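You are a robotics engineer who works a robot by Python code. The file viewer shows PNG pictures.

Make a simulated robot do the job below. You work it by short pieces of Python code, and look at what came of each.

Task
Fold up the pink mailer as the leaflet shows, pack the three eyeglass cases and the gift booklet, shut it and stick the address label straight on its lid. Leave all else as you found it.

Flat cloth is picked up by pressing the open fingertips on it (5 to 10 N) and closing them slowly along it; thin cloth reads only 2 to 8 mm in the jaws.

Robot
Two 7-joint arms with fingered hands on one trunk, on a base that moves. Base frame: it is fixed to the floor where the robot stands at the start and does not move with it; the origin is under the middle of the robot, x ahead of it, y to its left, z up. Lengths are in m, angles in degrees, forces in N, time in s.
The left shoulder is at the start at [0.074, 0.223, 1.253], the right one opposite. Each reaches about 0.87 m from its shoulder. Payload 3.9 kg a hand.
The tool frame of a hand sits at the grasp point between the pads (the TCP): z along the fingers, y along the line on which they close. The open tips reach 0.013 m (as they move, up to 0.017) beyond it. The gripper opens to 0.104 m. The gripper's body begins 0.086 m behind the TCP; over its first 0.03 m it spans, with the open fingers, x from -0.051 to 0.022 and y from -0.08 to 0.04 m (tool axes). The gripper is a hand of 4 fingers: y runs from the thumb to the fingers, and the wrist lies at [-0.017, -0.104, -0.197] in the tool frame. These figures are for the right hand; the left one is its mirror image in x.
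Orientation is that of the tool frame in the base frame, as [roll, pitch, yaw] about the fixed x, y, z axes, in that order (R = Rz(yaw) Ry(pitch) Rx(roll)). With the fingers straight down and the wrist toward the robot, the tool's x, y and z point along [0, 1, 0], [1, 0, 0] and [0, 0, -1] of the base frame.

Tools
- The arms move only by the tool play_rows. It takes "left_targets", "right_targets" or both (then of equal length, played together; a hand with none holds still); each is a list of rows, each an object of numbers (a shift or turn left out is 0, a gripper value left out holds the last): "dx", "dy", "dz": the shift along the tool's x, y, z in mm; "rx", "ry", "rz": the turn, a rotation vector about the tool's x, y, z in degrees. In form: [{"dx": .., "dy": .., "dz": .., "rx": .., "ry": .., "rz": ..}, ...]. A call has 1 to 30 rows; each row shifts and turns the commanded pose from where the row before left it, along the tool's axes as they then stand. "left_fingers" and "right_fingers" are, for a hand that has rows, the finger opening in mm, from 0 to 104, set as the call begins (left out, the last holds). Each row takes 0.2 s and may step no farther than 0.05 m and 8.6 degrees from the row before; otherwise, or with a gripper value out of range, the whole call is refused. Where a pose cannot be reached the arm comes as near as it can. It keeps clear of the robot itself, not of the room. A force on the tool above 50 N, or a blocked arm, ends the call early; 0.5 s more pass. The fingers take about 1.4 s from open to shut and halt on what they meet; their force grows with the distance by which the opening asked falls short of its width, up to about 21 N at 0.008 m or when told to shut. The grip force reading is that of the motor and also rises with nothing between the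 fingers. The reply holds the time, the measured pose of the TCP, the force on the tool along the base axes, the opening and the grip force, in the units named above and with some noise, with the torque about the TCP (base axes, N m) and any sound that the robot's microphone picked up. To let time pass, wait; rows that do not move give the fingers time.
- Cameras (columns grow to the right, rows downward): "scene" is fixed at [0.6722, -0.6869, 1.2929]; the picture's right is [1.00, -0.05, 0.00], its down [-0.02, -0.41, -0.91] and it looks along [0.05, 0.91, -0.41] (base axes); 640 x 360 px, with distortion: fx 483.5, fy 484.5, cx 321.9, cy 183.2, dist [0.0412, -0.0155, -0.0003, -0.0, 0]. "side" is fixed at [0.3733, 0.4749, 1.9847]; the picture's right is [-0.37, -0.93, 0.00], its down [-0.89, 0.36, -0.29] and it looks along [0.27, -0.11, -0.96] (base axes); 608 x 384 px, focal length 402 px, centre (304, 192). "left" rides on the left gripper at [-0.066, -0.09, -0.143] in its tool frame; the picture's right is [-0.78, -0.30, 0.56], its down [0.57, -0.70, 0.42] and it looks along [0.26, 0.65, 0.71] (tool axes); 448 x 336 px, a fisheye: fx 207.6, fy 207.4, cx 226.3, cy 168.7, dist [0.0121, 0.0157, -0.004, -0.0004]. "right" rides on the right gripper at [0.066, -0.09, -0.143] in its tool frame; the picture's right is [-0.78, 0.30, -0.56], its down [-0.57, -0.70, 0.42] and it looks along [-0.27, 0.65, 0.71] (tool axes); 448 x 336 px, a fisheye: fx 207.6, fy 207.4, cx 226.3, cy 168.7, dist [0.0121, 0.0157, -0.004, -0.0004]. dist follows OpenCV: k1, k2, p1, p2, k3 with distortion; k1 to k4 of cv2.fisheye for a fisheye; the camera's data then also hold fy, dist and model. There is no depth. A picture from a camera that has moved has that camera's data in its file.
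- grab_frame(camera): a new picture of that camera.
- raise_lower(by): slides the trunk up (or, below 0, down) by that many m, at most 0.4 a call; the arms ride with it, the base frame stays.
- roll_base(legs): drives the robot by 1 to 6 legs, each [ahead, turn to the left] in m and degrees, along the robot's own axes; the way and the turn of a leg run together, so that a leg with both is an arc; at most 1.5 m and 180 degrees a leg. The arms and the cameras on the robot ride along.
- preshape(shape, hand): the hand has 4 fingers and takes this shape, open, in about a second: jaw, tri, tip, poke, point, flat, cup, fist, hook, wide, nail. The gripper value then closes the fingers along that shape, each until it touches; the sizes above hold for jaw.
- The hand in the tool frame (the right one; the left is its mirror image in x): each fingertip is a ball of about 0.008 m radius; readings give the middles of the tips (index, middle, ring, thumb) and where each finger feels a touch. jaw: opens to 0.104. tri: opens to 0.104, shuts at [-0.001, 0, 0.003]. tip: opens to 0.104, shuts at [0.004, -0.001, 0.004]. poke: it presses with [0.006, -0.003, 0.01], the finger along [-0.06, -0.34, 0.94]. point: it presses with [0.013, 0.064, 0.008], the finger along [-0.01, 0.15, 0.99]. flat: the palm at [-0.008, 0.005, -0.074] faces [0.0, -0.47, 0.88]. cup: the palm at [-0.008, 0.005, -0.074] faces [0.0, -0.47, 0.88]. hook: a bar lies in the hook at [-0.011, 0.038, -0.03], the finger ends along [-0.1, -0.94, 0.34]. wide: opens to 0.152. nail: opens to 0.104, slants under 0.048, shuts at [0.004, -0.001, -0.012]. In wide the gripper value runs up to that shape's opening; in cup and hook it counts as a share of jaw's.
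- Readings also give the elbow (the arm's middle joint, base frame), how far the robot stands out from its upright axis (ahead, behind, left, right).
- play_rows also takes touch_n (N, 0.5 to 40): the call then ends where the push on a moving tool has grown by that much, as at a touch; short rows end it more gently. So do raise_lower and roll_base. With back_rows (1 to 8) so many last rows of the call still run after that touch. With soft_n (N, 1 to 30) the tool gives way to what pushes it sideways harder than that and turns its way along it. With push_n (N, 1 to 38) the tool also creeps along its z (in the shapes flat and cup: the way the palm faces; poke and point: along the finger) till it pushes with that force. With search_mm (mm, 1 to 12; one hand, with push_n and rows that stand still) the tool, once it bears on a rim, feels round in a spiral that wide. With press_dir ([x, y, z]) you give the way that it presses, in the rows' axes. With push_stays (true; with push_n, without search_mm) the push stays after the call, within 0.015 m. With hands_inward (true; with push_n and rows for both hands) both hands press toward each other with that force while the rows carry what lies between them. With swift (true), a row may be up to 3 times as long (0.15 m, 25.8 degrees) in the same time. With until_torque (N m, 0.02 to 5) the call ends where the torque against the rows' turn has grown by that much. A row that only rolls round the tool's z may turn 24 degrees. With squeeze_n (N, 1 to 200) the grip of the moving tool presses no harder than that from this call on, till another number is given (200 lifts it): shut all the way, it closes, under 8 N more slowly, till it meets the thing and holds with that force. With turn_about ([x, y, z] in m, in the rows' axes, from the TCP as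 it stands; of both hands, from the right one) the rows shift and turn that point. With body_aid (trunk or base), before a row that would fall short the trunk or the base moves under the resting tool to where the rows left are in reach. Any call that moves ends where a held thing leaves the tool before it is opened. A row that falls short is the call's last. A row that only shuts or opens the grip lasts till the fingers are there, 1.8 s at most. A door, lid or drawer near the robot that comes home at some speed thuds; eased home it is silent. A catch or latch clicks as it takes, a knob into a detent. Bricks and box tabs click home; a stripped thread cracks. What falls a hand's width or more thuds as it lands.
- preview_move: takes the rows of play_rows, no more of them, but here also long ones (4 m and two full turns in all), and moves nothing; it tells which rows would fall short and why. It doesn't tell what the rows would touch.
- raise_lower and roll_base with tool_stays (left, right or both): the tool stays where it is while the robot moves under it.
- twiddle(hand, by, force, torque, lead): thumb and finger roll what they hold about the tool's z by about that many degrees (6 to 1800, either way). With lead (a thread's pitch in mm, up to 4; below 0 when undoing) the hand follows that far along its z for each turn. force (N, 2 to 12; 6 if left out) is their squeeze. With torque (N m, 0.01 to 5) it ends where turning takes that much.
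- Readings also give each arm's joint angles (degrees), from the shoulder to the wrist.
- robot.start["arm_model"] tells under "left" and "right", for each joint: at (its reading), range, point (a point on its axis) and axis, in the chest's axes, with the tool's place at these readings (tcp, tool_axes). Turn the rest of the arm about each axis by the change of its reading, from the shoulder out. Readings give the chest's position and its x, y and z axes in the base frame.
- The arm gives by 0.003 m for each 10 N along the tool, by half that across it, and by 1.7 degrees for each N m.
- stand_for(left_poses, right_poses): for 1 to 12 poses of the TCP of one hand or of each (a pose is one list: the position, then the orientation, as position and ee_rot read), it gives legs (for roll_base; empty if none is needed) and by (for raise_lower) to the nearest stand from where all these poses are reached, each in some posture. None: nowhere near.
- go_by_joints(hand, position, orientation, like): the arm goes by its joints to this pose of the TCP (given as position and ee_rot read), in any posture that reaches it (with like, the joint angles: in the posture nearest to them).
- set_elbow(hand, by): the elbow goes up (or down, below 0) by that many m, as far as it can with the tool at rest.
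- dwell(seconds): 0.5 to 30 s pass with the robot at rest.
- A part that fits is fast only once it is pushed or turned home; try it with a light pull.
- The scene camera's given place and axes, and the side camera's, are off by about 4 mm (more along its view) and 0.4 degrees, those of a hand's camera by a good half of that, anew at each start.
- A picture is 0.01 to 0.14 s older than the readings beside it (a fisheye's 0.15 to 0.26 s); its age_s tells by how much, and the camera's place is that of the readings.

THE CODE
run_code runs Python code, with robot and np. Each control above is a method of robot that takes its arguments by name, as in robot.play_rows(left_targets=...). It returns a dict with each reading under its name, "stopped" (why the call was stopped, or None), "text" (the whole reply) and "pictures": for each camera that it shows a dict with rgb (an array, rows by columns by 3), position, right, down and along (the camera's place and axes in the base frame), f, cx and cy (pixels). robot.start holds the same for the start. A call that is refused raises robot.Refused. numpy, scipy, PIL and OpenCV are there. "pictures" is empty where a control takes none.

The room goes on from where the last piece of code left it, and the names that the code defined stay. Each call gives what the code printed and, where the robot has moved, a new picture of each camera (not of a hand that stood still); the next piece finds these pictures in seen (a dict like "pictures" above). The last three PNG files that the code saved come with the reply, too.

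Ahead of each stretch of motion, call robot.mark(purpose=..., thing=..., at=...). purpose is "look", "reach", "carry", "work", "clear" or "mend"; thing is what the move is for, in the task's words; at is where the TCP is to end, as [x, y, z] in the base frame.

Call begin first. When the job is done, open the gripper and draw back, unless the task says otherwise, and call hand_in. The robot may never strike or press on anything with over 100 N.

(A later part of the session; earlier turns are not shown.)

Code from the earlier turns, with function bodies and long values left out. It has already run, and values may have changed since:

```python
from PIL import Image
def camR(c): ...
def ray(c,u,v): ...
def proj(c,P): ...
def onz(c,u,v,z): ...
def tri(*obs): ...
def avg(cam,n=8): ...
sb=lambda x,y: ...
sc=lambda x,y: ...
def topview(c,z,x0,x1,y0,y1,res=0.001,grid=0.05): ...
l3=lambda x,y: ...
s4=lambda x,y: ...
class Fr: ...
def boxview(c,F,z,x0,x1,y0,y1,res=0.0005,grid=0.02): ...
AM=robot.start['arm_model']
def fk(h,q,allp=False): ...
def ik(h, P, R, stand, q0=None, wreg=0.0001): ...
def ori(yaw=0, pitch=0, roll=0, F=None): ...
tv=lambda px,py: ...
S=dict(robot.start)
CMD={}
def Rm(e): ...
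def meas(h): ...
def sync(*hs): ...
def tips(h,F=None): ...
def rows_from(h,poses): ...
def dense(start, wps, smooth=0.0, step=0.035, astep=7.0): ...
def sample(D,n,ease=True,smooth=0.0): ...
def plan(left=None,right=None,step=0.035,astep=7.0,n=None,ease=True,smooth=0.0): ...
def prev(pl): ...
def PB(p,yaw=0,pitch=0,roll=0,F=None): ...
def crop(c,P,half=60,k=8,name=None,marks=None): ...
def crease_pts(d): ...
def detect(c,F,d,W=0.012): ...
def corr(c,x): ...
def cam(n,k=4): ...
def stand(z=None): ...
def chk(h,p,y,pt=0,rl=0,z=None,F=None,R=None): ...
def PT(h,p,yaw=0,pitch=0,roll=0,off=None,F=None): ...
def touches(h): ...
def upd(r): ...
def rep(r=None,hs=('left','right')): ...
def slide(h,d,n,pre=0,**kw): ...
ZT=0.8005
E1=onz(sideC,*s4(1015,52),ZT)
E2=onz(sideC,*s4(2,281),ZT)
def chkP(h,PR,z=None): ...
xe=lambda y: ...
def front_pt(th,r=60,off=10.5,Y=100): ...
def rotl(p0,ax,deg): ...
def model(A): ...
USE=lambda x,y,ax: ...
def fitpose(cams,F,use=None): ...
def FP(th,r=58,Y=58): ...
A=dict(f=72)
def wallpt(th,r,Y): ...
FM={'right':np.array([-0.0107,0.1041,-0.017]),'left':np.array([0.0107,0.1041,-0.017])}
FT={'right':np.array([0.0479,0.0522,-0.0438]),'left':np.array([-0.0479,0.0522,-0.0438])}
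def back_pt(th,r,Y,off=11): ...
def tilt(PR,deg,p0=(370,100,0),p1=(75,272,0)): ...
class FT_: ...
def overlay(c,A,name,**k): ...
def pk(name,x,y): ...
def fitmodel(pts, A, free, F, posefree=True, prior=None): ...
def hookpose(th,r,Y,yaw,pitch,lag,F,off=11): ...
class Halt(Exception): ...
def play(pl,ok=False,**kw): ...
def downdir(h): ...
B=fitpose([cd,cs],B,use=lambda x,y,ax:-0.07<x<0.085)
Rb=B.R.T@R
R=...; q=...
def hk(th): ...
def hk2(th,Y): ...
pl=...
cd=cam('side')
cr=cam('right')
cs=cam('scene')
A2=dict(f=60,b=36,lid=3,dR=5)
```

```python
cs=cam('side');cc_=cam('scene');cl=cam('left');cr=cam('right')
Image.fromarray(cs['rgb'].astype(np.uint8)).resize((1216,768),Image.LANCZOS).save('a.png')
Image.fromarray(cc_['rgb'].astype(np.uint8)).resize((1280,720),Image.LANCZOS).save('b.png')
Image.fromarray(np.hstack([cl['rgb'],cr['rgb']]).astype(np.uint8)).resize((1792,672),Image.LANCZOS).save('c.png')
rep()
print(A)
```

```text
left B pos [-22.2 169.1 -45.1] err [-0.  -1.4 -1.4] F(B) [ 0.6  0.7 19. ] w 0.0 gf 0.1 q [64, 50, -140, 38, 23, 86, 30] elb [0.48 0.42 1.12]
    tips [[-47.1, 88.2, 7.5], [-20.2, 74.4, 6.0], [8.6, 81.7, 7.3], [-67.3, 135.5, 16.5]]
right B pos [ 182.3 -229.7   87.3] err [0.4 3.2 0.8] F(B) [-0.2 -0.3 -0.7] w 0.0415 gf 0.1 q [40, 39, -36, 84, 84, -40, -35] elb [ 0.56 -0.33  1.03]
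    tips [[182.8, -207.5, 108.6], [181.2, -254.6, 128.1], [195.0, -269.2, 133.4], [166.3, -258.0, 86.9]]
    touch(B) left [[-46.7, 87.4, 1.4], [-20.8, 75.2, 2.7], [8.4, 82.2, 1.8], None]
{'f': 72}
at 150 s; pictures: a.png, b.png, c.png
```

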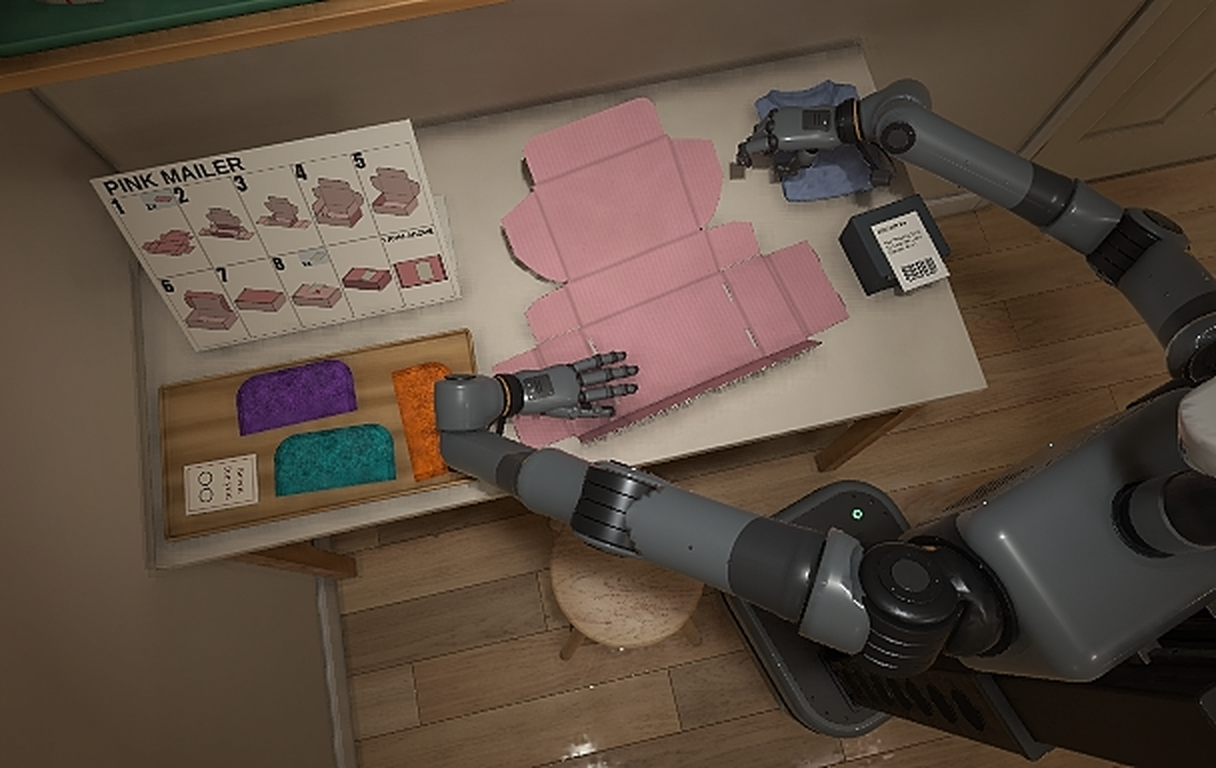

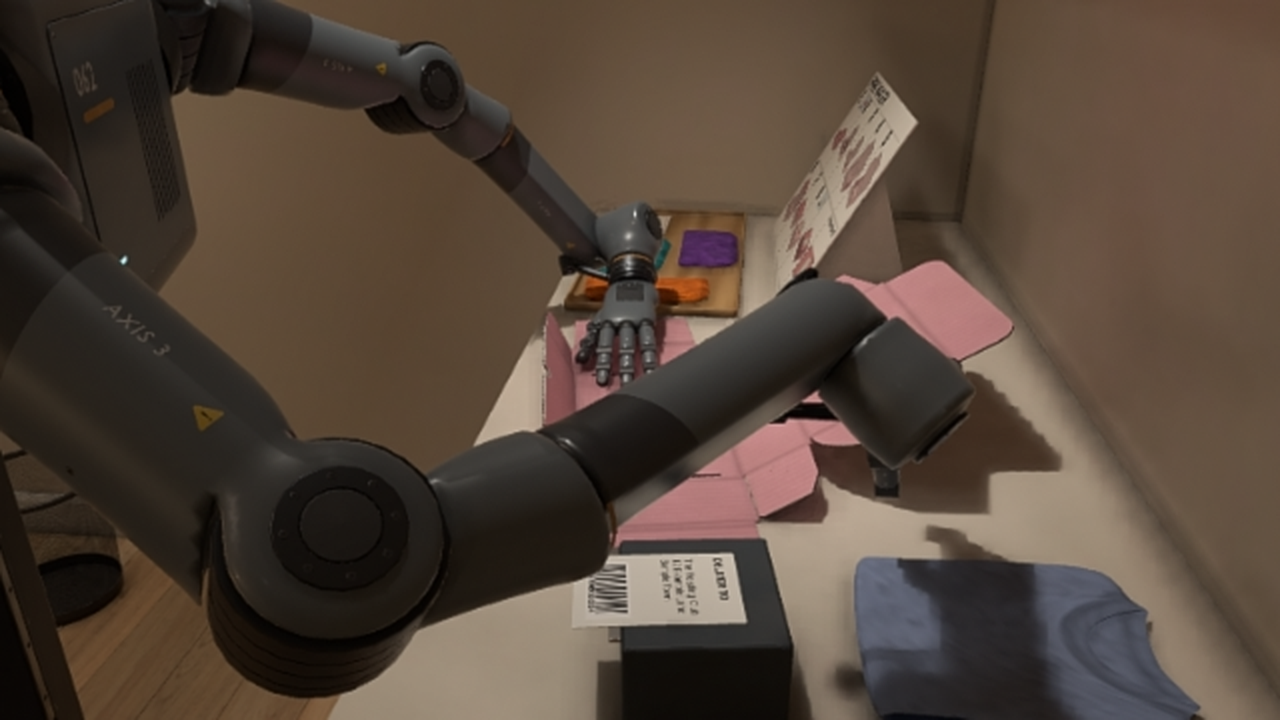

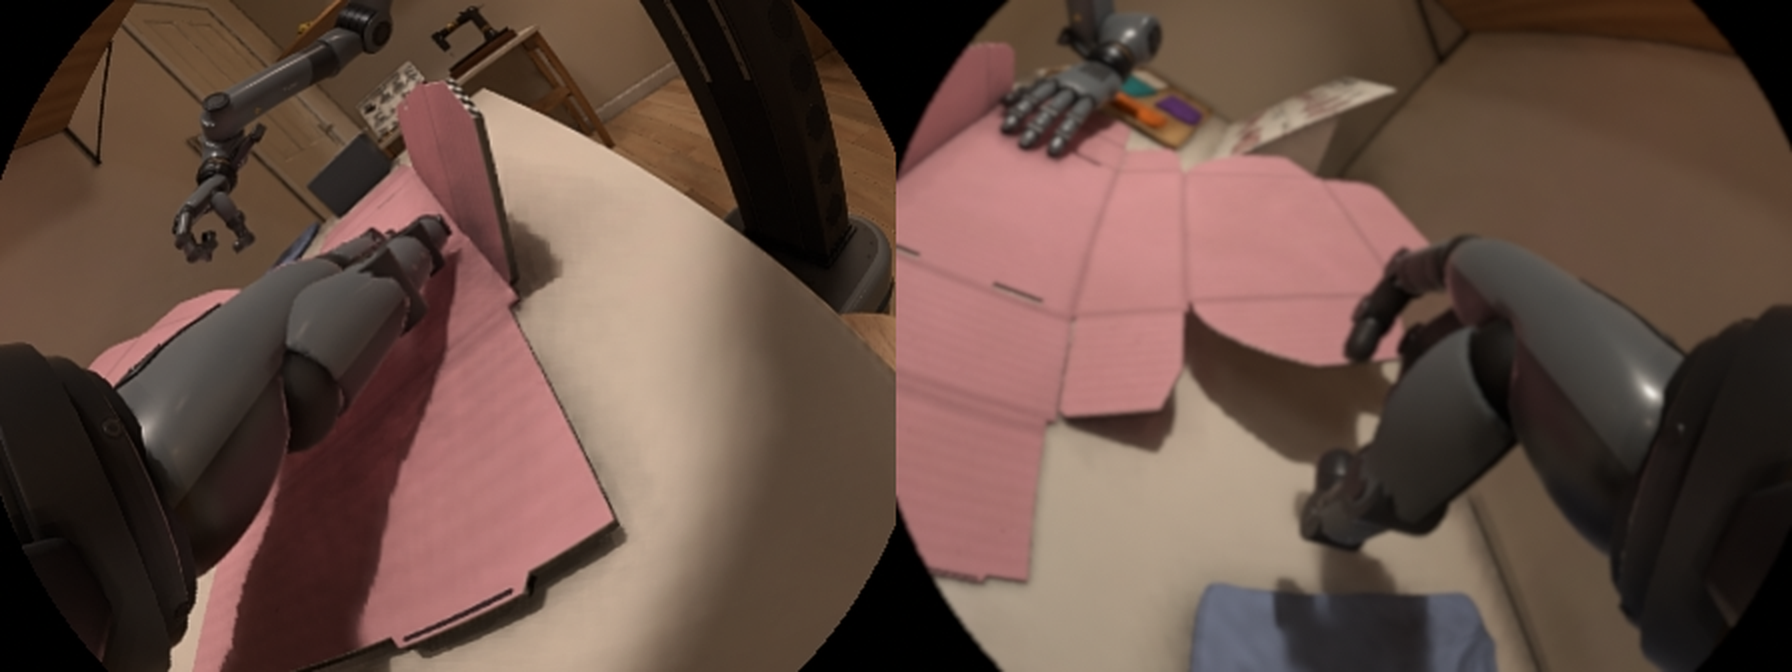

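```python
A={'f':60,'b':32,'lid':-5}
overlay(cs,A,'a.png',F=B); overlay(cr,A,'b.png',F=B); overlay(cc_,A,'c.png',F=B)
```

```text
at 150 s; pictures: a.png, b.png, c.png
```

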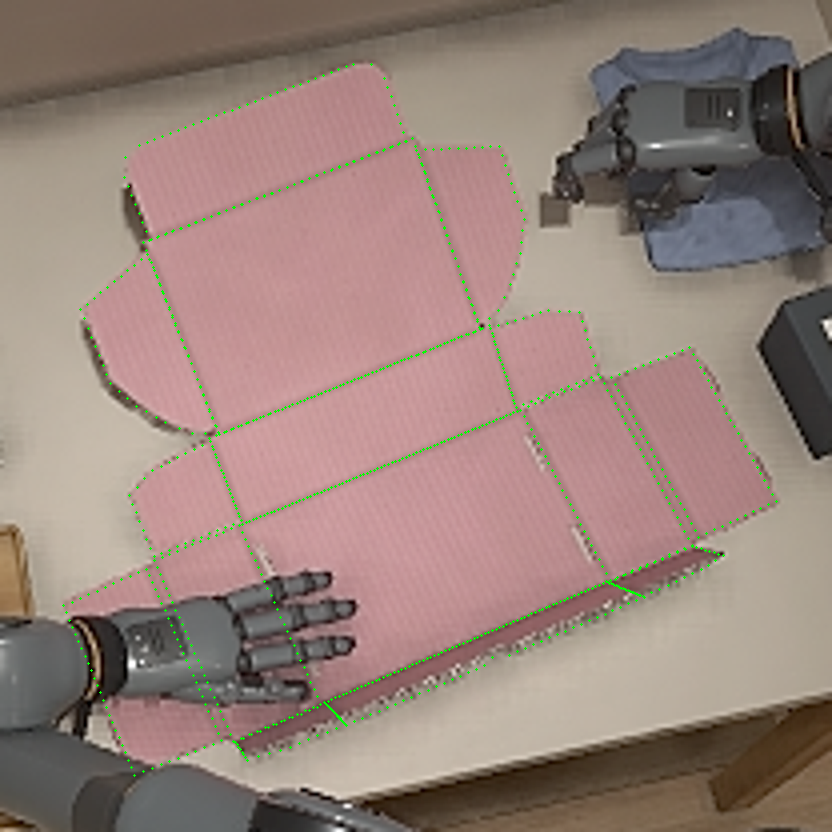

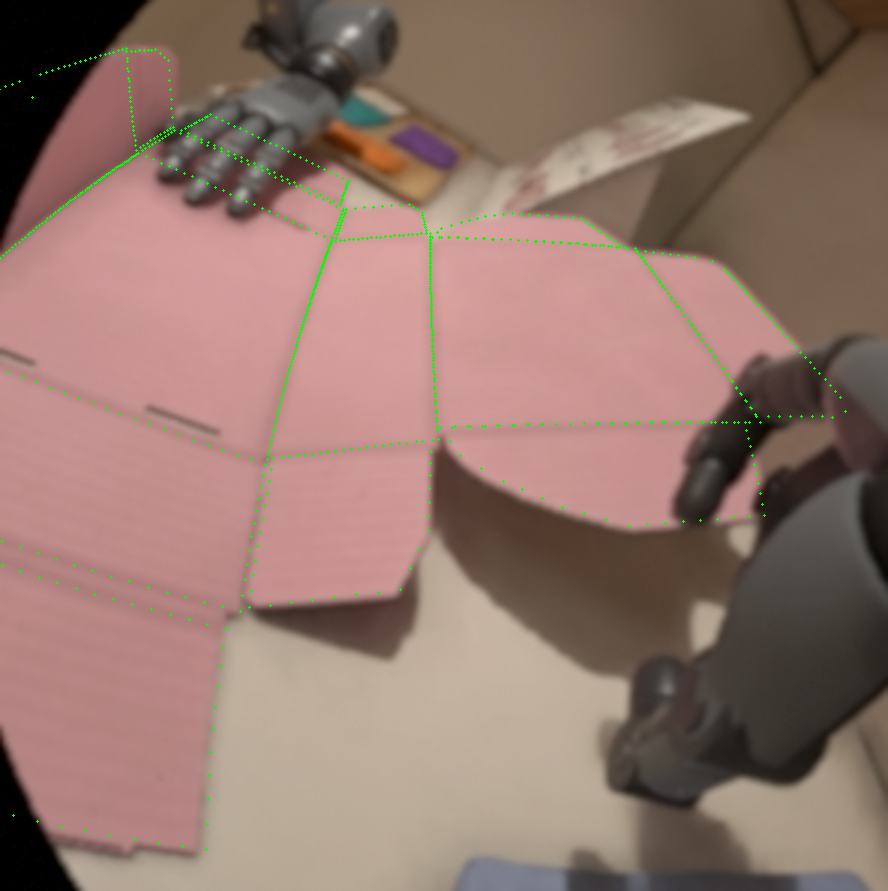

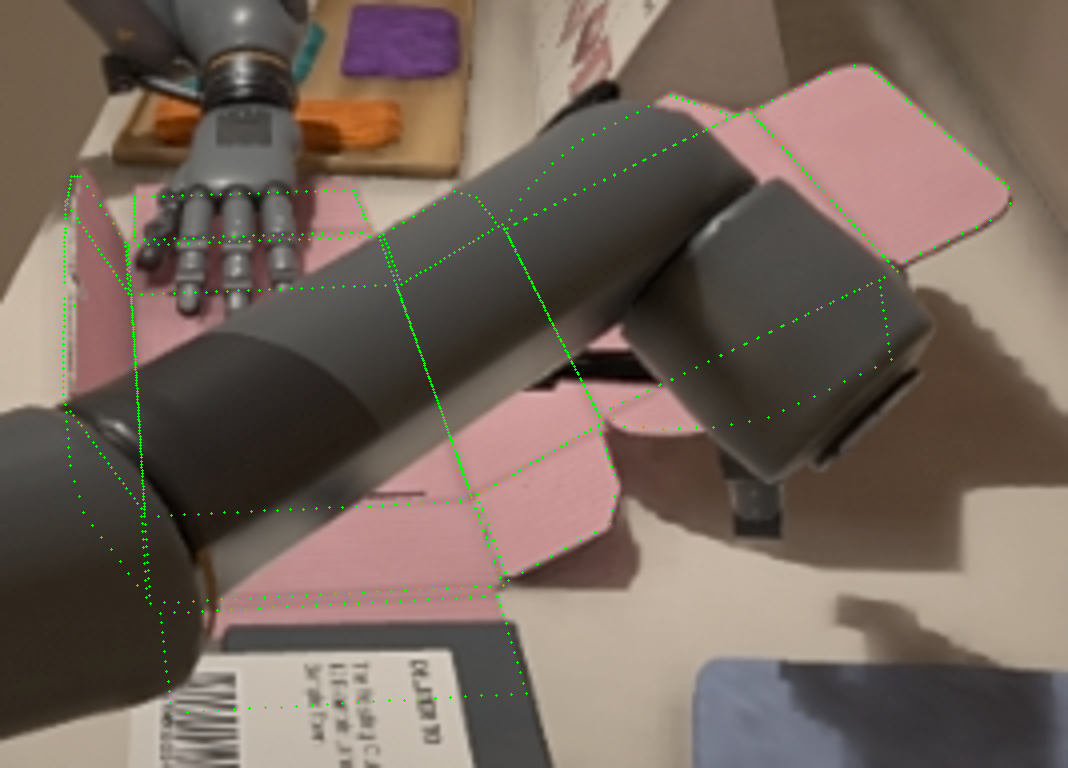

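```python
print(stand(None))
way=[((200,-245,38),58,25),((192,-130,45),62,25)]
for th,yaw,pt in [(40,66,24),(55,74,22),(70,82,20),(90,88,18),(110,90,17),(125,90,16),(137,90,15),(148,90,15),(158,90,15)]:
    way.append((back_pt(th,118,-120),yaw,pt))
q0=np.array(S['right_joint angles'])
for p,y,pt in way:
    P_,R_=PT('right',p,y,pt,0,FT['right'])
    q0,e,ea,pts=ik('right',P_,R_,stand(None),q0)
    camp=B.b(P_+R_@np.array([.066,-.09,-.143]))*1000; wr=B.b(P_+R_@np.array([-.017,-.104,-.197]))*1000; mid=B.b(P_+R_@FM['right'])*1000
    print(np.round(p),y,pt,q0.round(),round(e*1000,1),round(ea,1),'cam',camp.round(),'wr',wr.round(),'mid',mid.round(),'elb',(B.b(pts[3])*1000).round())
print(np.array(AM['right']['range']).tolist())
print('disp',(B.b(np.array([[.695,-.092,.878],[.797,-.092,.878],[.797,-.21,.878],[.651,-.184,.881]]))*1000).round())
print('shirt',(B.b(np.array([[.89,-.05,.82],[1.08,-.08,.82],[.855,-.215,.82]]))*1000).round())
```

```text
(0.2302, -0.0098, 7.5, 1.1909)
[ 200 -245   38] 58 25 [ 42.  27. -26.  51.  96. -44. -68.] 0.0 0.0 cam [  94. -380.   68.] wr [ 146. -454.  111.] mid [ 281. -227.   36.] elb [-187. -503.  220.]
[ 192 -130   45] 62 25 [ 49.  16. -32.  45.  92. -40. -64.] 0.0 0.0 cam [  96. -272.   75.] wr [ 152. -343.  118.] mid [ 271. -106.   43.] elb [-168. -441.  230.]
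[ 176. -120.   69.] 66 24 [ 49.  19. -34.  52.  90. -42. -59.] 0.0 0.0 cam [  91. -268.  102.] wr [ 152. -334.  145.] mid [254. -91.  66.] elb [-169. -454.  230.]
[ 156. -120.   92.] 74 22 [ 51.  21. -34.  54.  92. -51. -61.] 0.0 0.0 cam [  92. -277.  131.] wr [ 162. -332.  175.] mid [228. -80.  86.] elb [-161. -458.  242.]
[ 130. -120.  109.] 82 20 [ 52.  22. -35.  56.  94. -58. -62.] 0.0 0.0 cam [  88. -283.  153.] wr [ 166. -326.  199.] mid [196. -71. 101.] elb [-156. -461.  250.]
[  90. -120.  120.] 88 18 [ 50.  26. -37.  67.  93. -62. -59.] 0.0 0.0 cam [  66. -285.  170.] wr [ 148. -318.  217.] mid [151. -64. 110.] elb [-163. -482.  244.]
[  49. -120.  116.] 90 17 [ 44.  29. -38.  79.  91. -61. -54.] 0.0 0.0 cam [  31. -285.  169.] wr [ 114. -314.  217.] mid [108. -63. 106.] elb [-181. -508.  229.]
[  20. -120.  104.] 90 16 [ 40.  32. -40.  87.  88. -59. -49.] 0.0 0.0 cam [   2. -284.  161.] wr [  85. -312.  209.] mid [ 79. -63.  93.] elb [-196. -525.  218.]
[   0. -120.   90.] 90 15 [ 37.  33. -41.  91.  85. -58. -47.] 0.0 0.0 cam [ -18. -283.  149.] wr [  65. -311.  198.] mid [ 59. -63.  78.] elb [-208. -535.  210.]
[ -15. -120.   73.] 90 15 [ 35.  33. -43.  93.  83. -56. -47.] 0.0 0.0 cam [ -33. -283.  132.] wr [  50. -311.  181.] mid [ 43. -63.  61.] elb [-218. -540.  202.]
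[ -26. -120.   56.] 90 15 [ 33.  33. -44.  94.  82. -54. -48.] 0.0 0.0 cam [ -44. -283.  115.] wr [  39. -311.  163.] mid [ 32. -63.  43.] elb [-227. -542.  195.]
[[-66.0, 170.0], [-23.0, 147.0], [-147.0, 147.0], [2.0, 144.0], [-164.0, 164.0], [-115.0, 115.0], [-172.0, 172.0]]
disp [[ -49. -319.   78.]
 [  53. -322.   78.]
 [  48. -440.   78.]
 [ -97. -409.   81.]]
shirt [[ 147. -284.   19.]
 [ 336. -320.   19.]
 [ 106. -447.   19.]]
at 150 s; pictures: none, as the robot has not moved
```

```python
robot.mark(purpose='reach',thing='back wall of the mailer',at=PT('right',(192,-130,45),62,25,0,FT['right'])[0].tolist())
r=upd(robot.preshape(shape='flat',hand='right')); rep(r,('right',))
fr=lambda p,y,pt: PT('right',p,y,pt,0,FT['right'])
pl=plan(right=[fr((180,-240,105),60,25),fr((198,-240,42),58,25),fr((192,-130,42),62,25)],smooth=0.6,step=0.03)
prev(pl)
r=play(pl)
robot.mark(purpose='work',thing='back wall of the mailer',at=fr(back_pt(100,118,-120),89,18)[0].tolist())
pl=plan(right=[fr(back_pt(th,118,-120),y,pt) for th,y,pt in [(40,66,24),(55,74,22),(70,82,20),(85,87,19),(100,89,18)]],step=0.016,ease=False)
r=play(pl,hold=2); rep(None,('left',))
```

```text
t 150.9 stopped: None
  | left_still pressing with: 18
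  | left_touch: [[-0.0173, 0.0937, -0.0177], [0.0102, 0.1039, -0.0153], [0.0396, 0.0949, -0.0167], -]
right B pos [ 182.2 -229.9   87.3] err [0.3 3.  0.8] F(B) [ 0.8 -0.6  0.3] w 0.0963 gf 0.0 q [40, 39, -36, 84, 84, -40, -35] elb [ 0.56 -0.33  1.03]
    tips [[203.3, -157.1, 144.9], [232.9, -157.8, 146.5], [250.7, -182.6, 140.9], [154.3, -182.7, 148.8]]
10 rows; every row is in reach
right fingertips at the last pose, as now bent (base frame): [[0.979, 0.133, 0.838], [1.009, 0.132, 0.84], [1.028, 0.109, 0.834], [0.931, 0.105, 0.844]]
t 154.1 stopped: None
  | left_still pressing with: 18
  | left_touch: [[-0.0173, 0.0947, -0.0188], [0.0111, 0.1041, -0.0159], [0.0388, 0.0954, -0.0185], -]
  | right joints allow a turn about the tool's z of: [10.0, -10.0]
right B pos [ 220.  -176.   -20.3] err [-0.7  1.9 -0.5] F(B) [-0.3 -0.6 -0.2] w 0.0 gf 0.1 q [50, 17, -33, 43, 95, -39, -66] elb [ 0.58 -0.21  1.03]
    tips [[241.7, -101.0, 42.3], [270.3, -104.2, 41.5], [291.7, -125.1, 40.9], [197.9, -129.0, 45.9]]
t 156.9 stopped: None
  | left_mean force: [1.05, -0.3, 18.49]
  | left_still pressing with: 18
  | left_touch: [[-0.0172, 0.0944, -0.019], [0.0107, 0.1036, -0.0153], [0.0388, 0.0947, -0.0171], -]
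  | right_mean force: [1.65, 0.56, 0.34]
  | right_touch: [-, -, -, [0.0495, 0.0552, -0.046]]
  | right joints allow a turn about the tool's z of: [200.0, -40.0]
right B pos [ 117.3 -158.7   62.7] err [ 0.7 -1.7  0.9] F(B) [1.  0.6 0.3] w 0.0 gf 0.0 q [48, 29, -40, 74, 95, -60, -56] elb [ 0.58 -0.28  1.04]
    tips [[102.8, -75.0, 115.6], [129.7, -65.1, 113.7], [158.3, -74.1, 114.1], [78.0, -118.8, 125.3]]
    touch(B) right [None, None, None, [68.9, -119.3, 123.7]]
left B pos [-22.3 169.  -45.3] err [-0.2 -1.5 -1.6] F(B) [ 1.5 -0.9 18.6] w 0.0 gf 0.0 q [64, 50, -140, 37, 23, 86, 30] elb [0.48 0.42 1.12]
    tips [[-47.6, 87.2, 7.4], [-20.5, 73.6, 6.6], [8.4, 81.7, 8.2], [-67.6, 135.4, 16.3]]
    touch(B) left [[-47.7, 87.4, 2.1], [-20.8, 74.9, 1.9], [8.0, 81.4, 1.2], None]
at 157 s; pictures: scene, right, side
```

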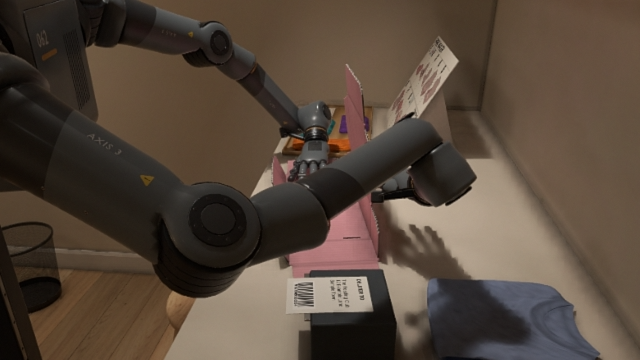

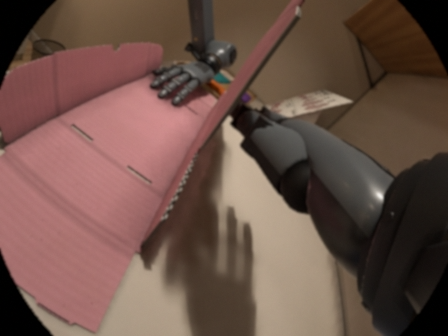

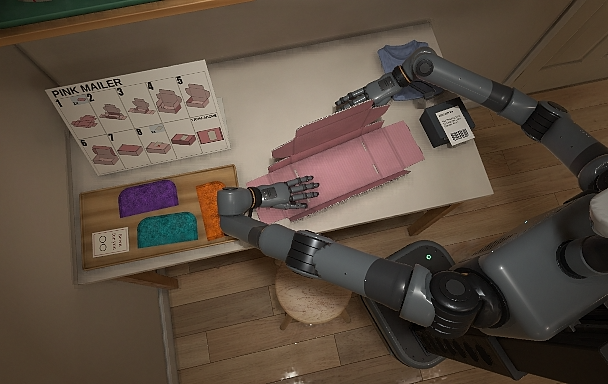

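```python
print(np.array(S['right_fingertips']),np.array(S['left_fingertips']))
cs=cam('side');cc_=cam('scene');cr=cam('right')
A={'f':60,'b':92,'lid':5}
overlay(cs,A,'a.png',F=B); overlay(cr,A,'b.png',F=B); overlay(cc_,A,'c.png',F=B)
```

```text
[[ 0.0165  0.0956 -0.0245]
 [-0.0102  0.105  -0.0195]
 [-0.039   0.0972 -0.0226]
 [ 0.0404  0.0564 -0.0473]] [[-0.017   0.0962 -0.024 ]
 [ 0.0112  0.1063 -0.0193]
 [ 0.0393  0.0965 -0.0239]
 [-0.0412  0.0552 -0.0472]]
at 157 s; pictures: a.png, b.png, c.png
```

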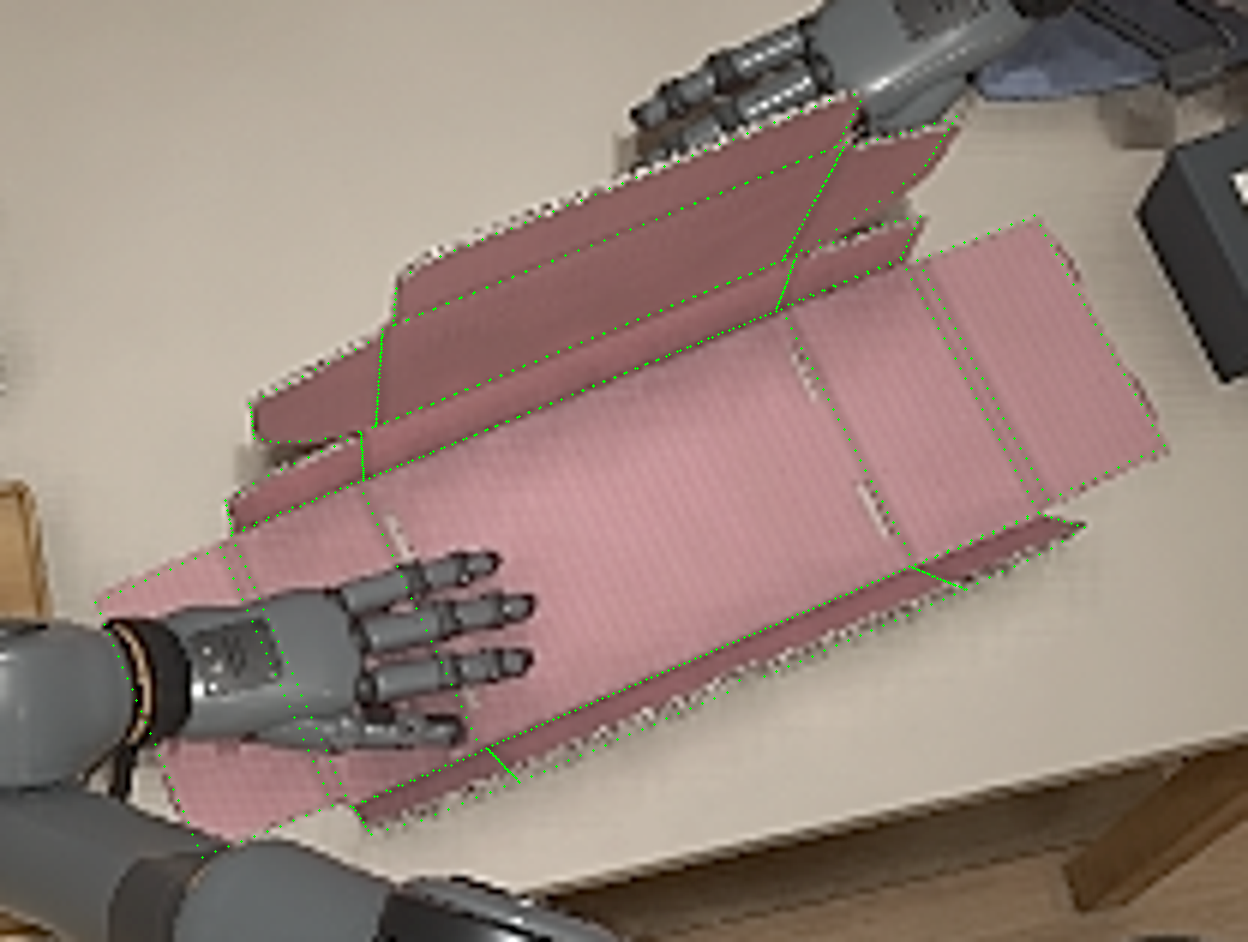

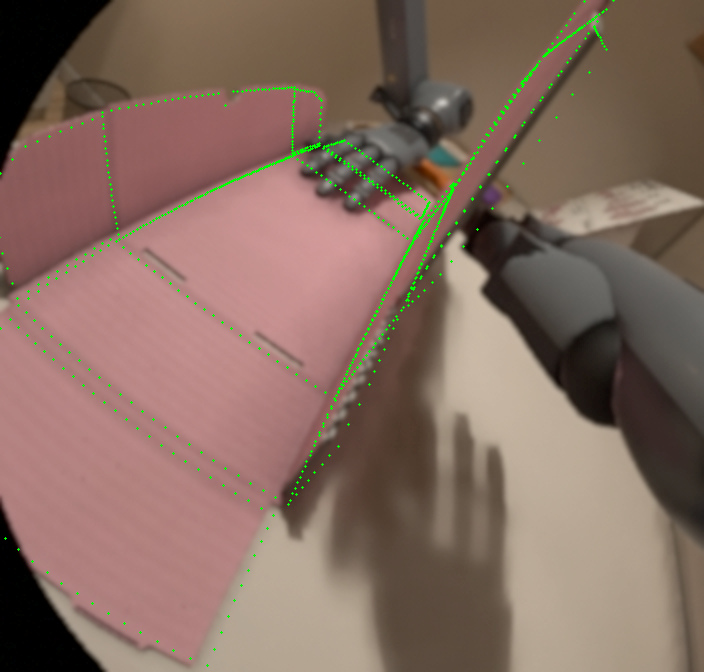

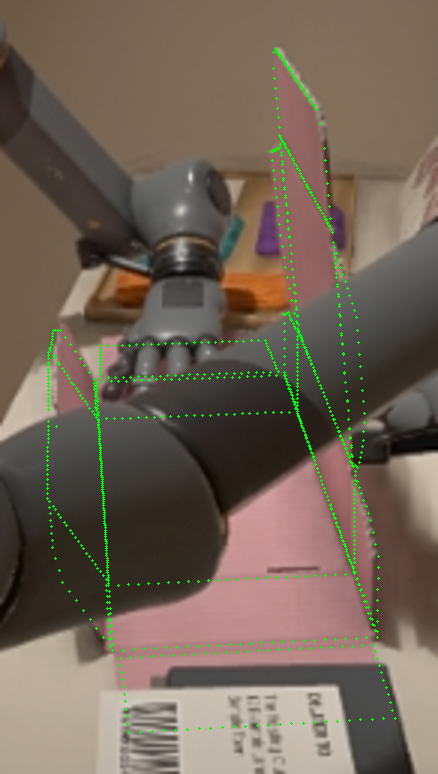

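```python
FT['right']=np.array([.0404,.0564,-.0473]); FT['left']=np.array([-.0412,.0552,-.0472])
FM['right']=np.array([-.0102,.105,-.0195]); FM['left']=np.array([.0112,.1063,-.0193])
FI={'right':np.array([.0165,.0956,-.0245]),'left':np.array([-.017,.0962,-.024])}
ev=(np.array(E2[:2])-np.array(E1[:2])); ev/=np.linalg.norm(ev); en=np.array([ev[1],-ev[0]])
def edgeF(s,n,dy=0):
    o=np.array(E1[:2])+s*ev+n*en; return Fr(o[0],o[1],np.degrees(np.arctan2(en[1],en[0]))+dy,ZT)
Bt=edgeF(0.42,0.042); print(Bt.o,Bt.yaw)
def seq(h,lst,F,z=None,q0=None,st=None):
    q=np.array(q0 if q0 is not None else [30,25,-10,90,0,-60,10.],float)
    for it in lst:
        P_,R_=it if len(it)==2 and not np.isscalar(it[1]) else PB(it[0],*it[1:],F=F)
        q,e,ea,pts=ik(h,P_,R_,st or stand(z),q)
        print(h[0],(F.b(P_)*1000).round(),'q',q.round(),round(e*1000,1),round(ea,1),'elb',pts[3].round(2))
for z in (1.19,1.27):
  print('z',z)
  seq('left',[((-160,90,60),-90,0),((-60,90,25),-90,0),((-40,200,45),15,0),((0,190,45),0,0),((0,80,45),0,0),((-65,260,-15),-90,20),((0,200,110),-90,10),((0,120,50),-90,0),((22,45,10),-90,0)],Bt,z)
  seq('right',[PB((-40,0,25),90,0),((-40,0,25),90,0),((22,-45,10),90,0),((-40,-200,45),-15,0),((0,-190,45),0,0),((0,-80,45),0,0),((-65,-260,-15),90,20),((0,-200,110),90,10),((0,-120,50),90,0)],Bt,z,q0=S['right_joint angles'])
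print(np.array(AM['left']['range']).tolist())
```

```text
[0.5942 0.2131 0.8005] -8.848283774030373
z 1.19
l [-160.   90.   60.] q [ -26.   34.   19.  139.   85. -113.  -80.] 0.0 0.0 elb [0.14 0.37 0.97]
l [-60.  90.  25.] q [  -8.   34.    5.  123.   77. -109.  -78.] 0.0 0.0 elb [0.24 0.38 0.95]
l [-40. 200.  45.] q [-14.   3.  17. 133.  19. -85. -15.] 0.0 0.0 elb [0.22 0.24 0.9 ]
l [ -0. 190.  45.] q [ -8.   8.  17. 127.  28. -88. -24.] 0.0 0.0 elb [0.25 0.27 0.9 ]
l [-0. 80. 45.] q [-18.   1.  -3. 138.  12. -85. -16.] 0.0 0.0 elb [0.2  0.21 0.91]
l [-65. 260. -15.] q [  13.   53.   -2.   65.  103. -113. -112.] 0.0 0.0 elb [0.33 0.46 1.03]
l [  0. 200. 110.] q [  13.   58.    2.   94.  108. -108.  -84.] 0.0 0.0 elb [0.32 0.47 1.05]
l [  0. 120.  50.] q [  6.  54.  -6. 112.  93. -96. -76.] 0.0 0.0 elb [0.29 0.46 1.02]
l [22. 45. 10.] q [  9.  47. -17. 114.  84. -90. -71.] 0.0 0.0 elb [0.31 0.43 0.99]
r [96. 29. 25.] q [ 47.  12. -59.  87.  57. -62. -16.] 0.0 0.0 elb [ 0.56 -0.19  1.01]
r [-40.   0.  25.] q [ 30.  13. -68. 111.  26. -69.  12.] 0.0 0.0 elb [ 0.49 -0.22  0.95]
r [ 22. -45.  10.] q [ 29.  22. -62. 112.  34. -65.   3.] 0.0 0.0 elb [ 0.5  -0.27  0.96]
r [ -40. -200.   45.] q [  -8.    8.  -71.  123.  -45. -113.   82.] 0.0 0.0 elb [ 0.3  -0.24  0.9 ]
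r [   0. -190.   45.] q [  -3.   13.  -66.  126.  -35. -104.   71.] 0.0 0.0 elb [ 0.33 -0.26  0.9 ]
r [  0. -80.  45.] q [   7.   -5.  -67.  105.  -34. -106.   75.] 0.0 0.0 elb [ 0.37 -0.16  0.91]
r [ -65. -260.  -15.] q [  6.  77. -74. 130. -36.   0.  61.] 0.0 0.0 elb [ 0.39 -0.49  1.1 ]
r [  -0. -200.  110.] q [  34.   72.  -54.  132. -103.   38.  166.] 0.0 0.0 elb [ 0.49 -0.46  1.12]
r [  -0. -120.   50.] q [  30.   38.  -49.  116. -126.   65.  170.] 0.0 0.0 elb [ 0.51 -0.34  0.99]
z 1.27
l [-160.   90.   60.] q [ -28.   32.    9.  130.   73. -106.  -90.] 0.0 0.0 elb [0.14 0.35 1.05]
l [-60.  90.  25.] q [  -9.   30.   -1.  113.   68. -103.  -89.] 0.0 0.0 elb [0.23 0.36 1.02]
l [-40. 200.  45.] q [-17.  -2.  17. 123.  17. -72. -22.] 0.0 0.0 elb [0.21 0.21 0.99]
l [ -0. 190.  45.] q [-11.   4.  15. 118.  26. -76. -31.] 0.0 0.0 elb [0.23 0.24 0.98]
l [-0. 80. 45.] q [-22.  -6.  -2. 127.  10. -72. -25.] 0.0 0.0 elb [0.19 0.18 0.99]
l [-65. 260. -15.] q [  23.   41.    0.   41.   84. -113. -128.] 0.0 0.0 elb [0.38 0.42 1.09]
l [  0. 200. 110.] q [  12.   43.    6.   88.   90. -113.  -92.] 0.0 0.0 elb [0.33 0.42 1.07]
l [  0. 120.  50.] q [   4.   37.   -4.  103.   76. -101.  -86.] 0.0 0.0 elb [0.29 0.4  1.04]
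l [22. 45. 10.] q [  5.  30. -14. 103.  68. -95. -82.] 0.0 0.0 elb [0.3  0.37 1.02]
r [96. 29. 25.] q [ 43.   8. -61.  76.  55. -54. -23.] 0.0 0.0 elb [ 0.54 -0.18  1.07]
r [-40.   0.  25.] q [ 22.  10. -69. 100.  21. -60.   4.] 0.0 0.0 elb [ 0.45 -0.22  1.  ]
r [ 22. -45.  10.] q [ 23.  18. -63. 101.  30. -57.  -4.] 0.0 0.0 elb [ 0.46 -0.26  1.01]
r [ -40. -200.   45.] q [ -13.   11.  -69.  114.  -45. -100.   89.] 0.0 0.0 elb [ 0.27 -0.26  0.99]
r [   0. -190.   45.] q [ -7.  16. -66. 116. -36. -91.  78.] 0.0 0.0 elb [ 0.31 -0.28  0.99]
r [  0. -80.  45.] q [  3.  -2. -68.  96. -35. -94.  81.] 0.0 0.0 elb [ 0.35 -0.18  0.98]
r [ -65. -260.  -15.] q [ -2.  64. -68. 114. -40.   7.  58.] 0.0 0.0 elb [ 0.36 -0.47  1.12]
r [  -0. -200.  110.] q [  14.   59.  -45.  124. -111.   41.  152.] 0.0 0.0 elb [ 0.44 -0.44  1.11]
r [  -0. -120.   50.] q [  25.   36.  -54.  108. -129.   55.  164.] 0.0 0.0 elb [ 0.49 -0.34  1.06]
[[-66.0, 170.0], [-23.0, 147.0], [-147.0, 147.0], [2.0, 144.0], [-164.0, 164.0], [-115.0, 115.0], [-172.0, 172.0]]
at 157 s; pictures: none, as the robot has not moved
```

```python
robot.mark(purpose='work',thing='back wall of the mailer',at=fr(back_pt(139,120,-120),90,15)[0].tolist())
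pl=plan(right=[fr(back_pt(th,121,-120),y,pt) for th,y,pt in [(105,89,18),(117,90,17),(128,90,16),(139,90,15)]],step=0.016,ease=False)
r=play(pl,hold=1); rep(None,('left',))
cs=cam('side');cc_=cam('scene');cr=cam('right')
A={'f':60,'b':136,'lid':7}
overlay(cs,A,'a.png',F=B); overlay(cr,A,'b.png',F=B); overlay(cc_,A,'c.png',F=B)
```

```text
t 158.8 stopped: None
  | left_still pressing with: 18
  | left_touch: [[-0.0171, 0.0929, -0.0189], [0.0106, 0.1056, -0.015], -, -]
  | right_touch: [-, -, -, [0.0493, 0.0584, -0.0393]]
  | right joints allow a turn about the tool's z of: [140.0, -150.0]
right B pos [  35.2 -162.2   28.5] err [-0.1  0.  -0.4] F(B) [ 0.7 -0.5  0.8] w 0.0 gf 0.1 q [37, 37, -45, 94, 87, -54, -46] elb [ 0.54 -0.33  1.02]
    tips [[19.5, -76.3, 77.4], [46.2, -66.1, 74.8], [75.0, -74.5, 75.5], [-5.7, -120.1, 89.5]]
    touch(B) right [None, None, None, [-13.4, -116.0, 82.2]]
left B pos [-22.4 169.1 -45.8] err [-0.2 -1.4 -2.1] F(B) [ 1.2  1.4 17.7] w 0.0 gf 0.0 q [64, 50, -140, 37, 23, 86, 30] elb [0.48 0.42 1.12]
    tips [[-47.2, 87.9, 8.2], [-20.4, 74.1, 7.5], [8.3, 80.2, 10.4], [-67.5, 135.5, 15.8]]
    touch(B) left [[-47.4, 88.8, 1.1], [-21.0, 73.1, 1.7], None, None]
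at 159 s; pictures: scene, right, side, a.png, b.png, c.png
```

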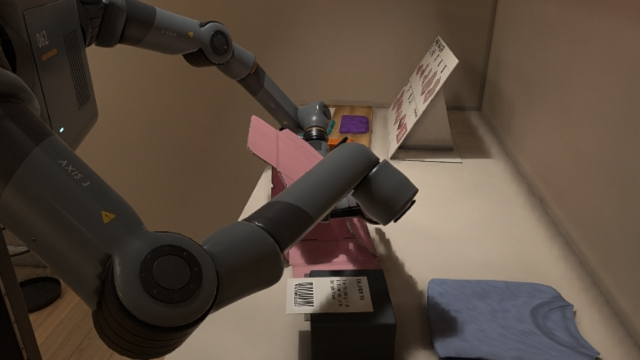

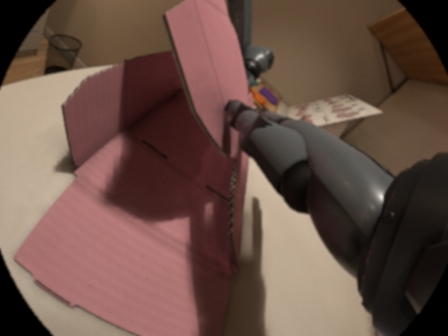

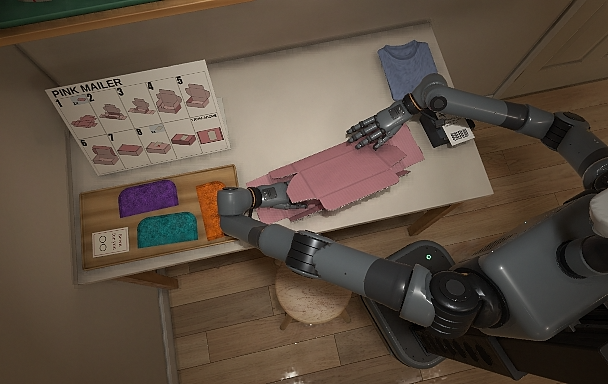

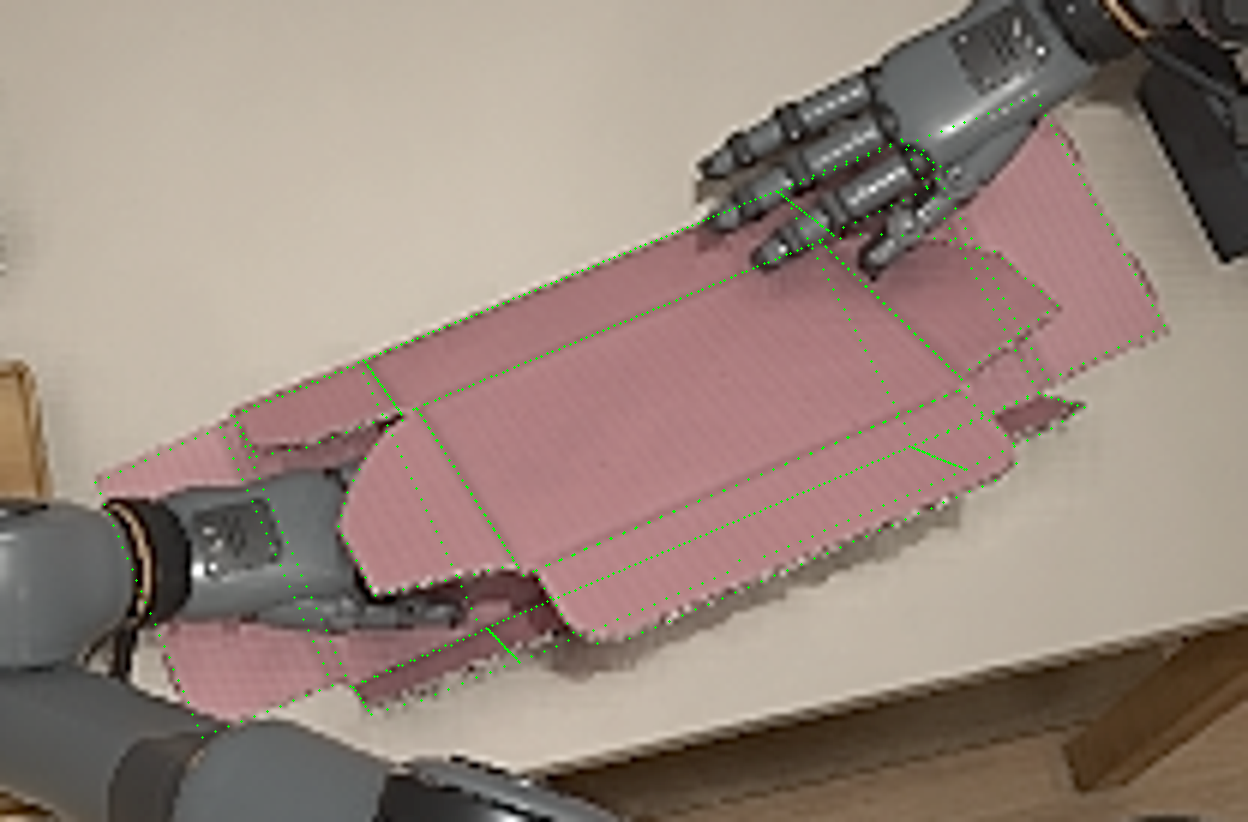

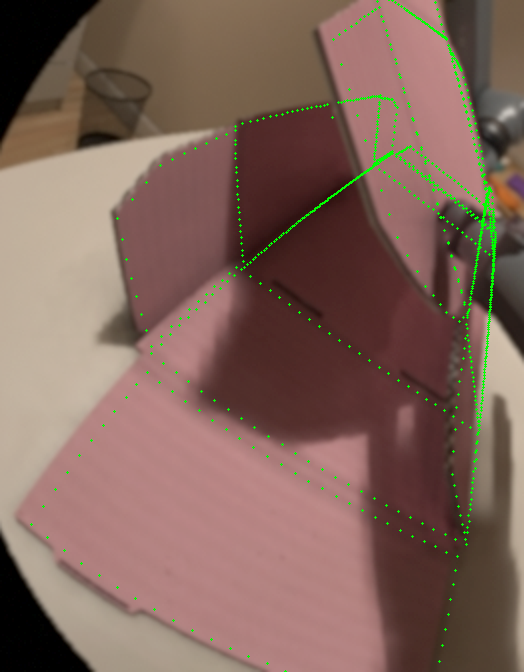

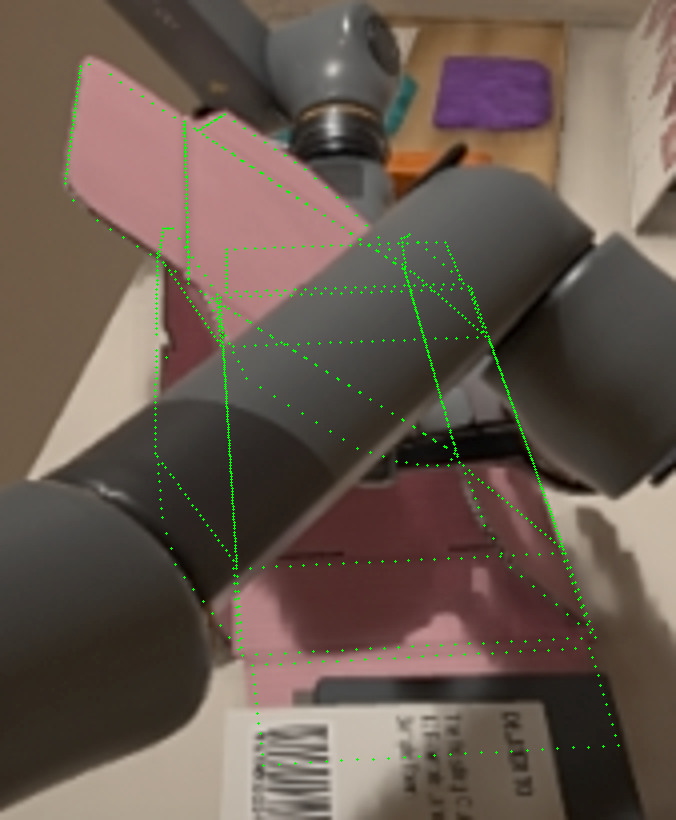

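```python
sync('left'); P0,R0_=CMD['left']
w=lambda d:(P0+B.R@np.array(d)/1000,R0_)
robot.mark(purpose='clear',thing='mailer floor',at=w((-10,175,110))[0].tolist())
pl={'left':[w((0,0,8)),w((0,6,14)),w((0,28,17)),w((0,60,21)),w((0,95,30)),w((-2,128,48)),w((-6,155,75)),w((-9,170,100)),w((-10,175,110))]}
prev(pl)
r=play(pl,hold=1); sync('left'); rep(None,('right',))
cs=cam('side');cr=cam('right')
overlay(cs,A,'a.png',F=B); overlay(cr,A,'b.png',F=B)
```

```text
9 rows; left hand would fall short: row 4, 5, 6 (row 4: joint 3 at its end (1 is at the shoulder); short by 0.009 m and 0.0 degrees; no clear posture reaches the last pose from here; it does with the base 0.1 m ahead and 0.0 to the left and the trunk moved by -0.15; it does with the tool turned by [30.0, -2.0, 0.0] degrees about the base axes; with body_aid the robot looks for a place from which the rows are in reach)
left fingertips at the last pose, as now bent (base frame): [[0.668, 0.482, 0.912], [0.695, 0.469, 0.91], [0.723, 0.476, 0.914], [0.646, 0.528, 0.923]]
t 160.3 stopped: None
  | left_touch: [-, [0.0113, 0.0968, -0.0068], -, -]
  | left hand out of reach, approached as far as the arm can: row 4 (row 4: joint 3 at its end (1 is at the shoulder); short by 0.01 m and 0.0 degrees)
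  | right_touch: [-, -, -, [0.0494, 0.058, -0.0391]]
  | left joints allow a turn about the tool's z of: [0.0, 0.0]
left B pos [-23.3 218.5 -29.9] err [   9.1 -125.6  -94.1] F(B) [ 0.4 -0.9  5.2] w 0.0 gf 0.0 q [56, 45, -145, 16, 30, 98, 33] elb [0.47 0.41 1.08]
    tips [[-47.6, 136.4, 14.6], [-21.6, 126.0, 6.9], [6.7, 127.9, 17.6], [-68.4, 182.3, 30.3]]
    touch(B) left [None, [-21.0, 126.5, 2.9], None, None]
right B pos [  35.  -162.3   28.1] err [-0.3 -0.1 -0.8] F(B) [ 1.4 -0.8  0.5] w 0.0 gf 0.0 q [37, 37, -45, 94, 87, -54, -46] elb [ 0.54 -0.33  1.02]
    tips [[19.0, -76.3, 76.6], [45.7, -66.0, 74.1], [74.5, -74.4, 74.9], [-6.2, -120.0, 88.8]]
    touch(B) right [None, None, None, [-14.0, -116.3, 81.1]]
at 160 s; pictures: scene, left, side, a.png, b.png
```

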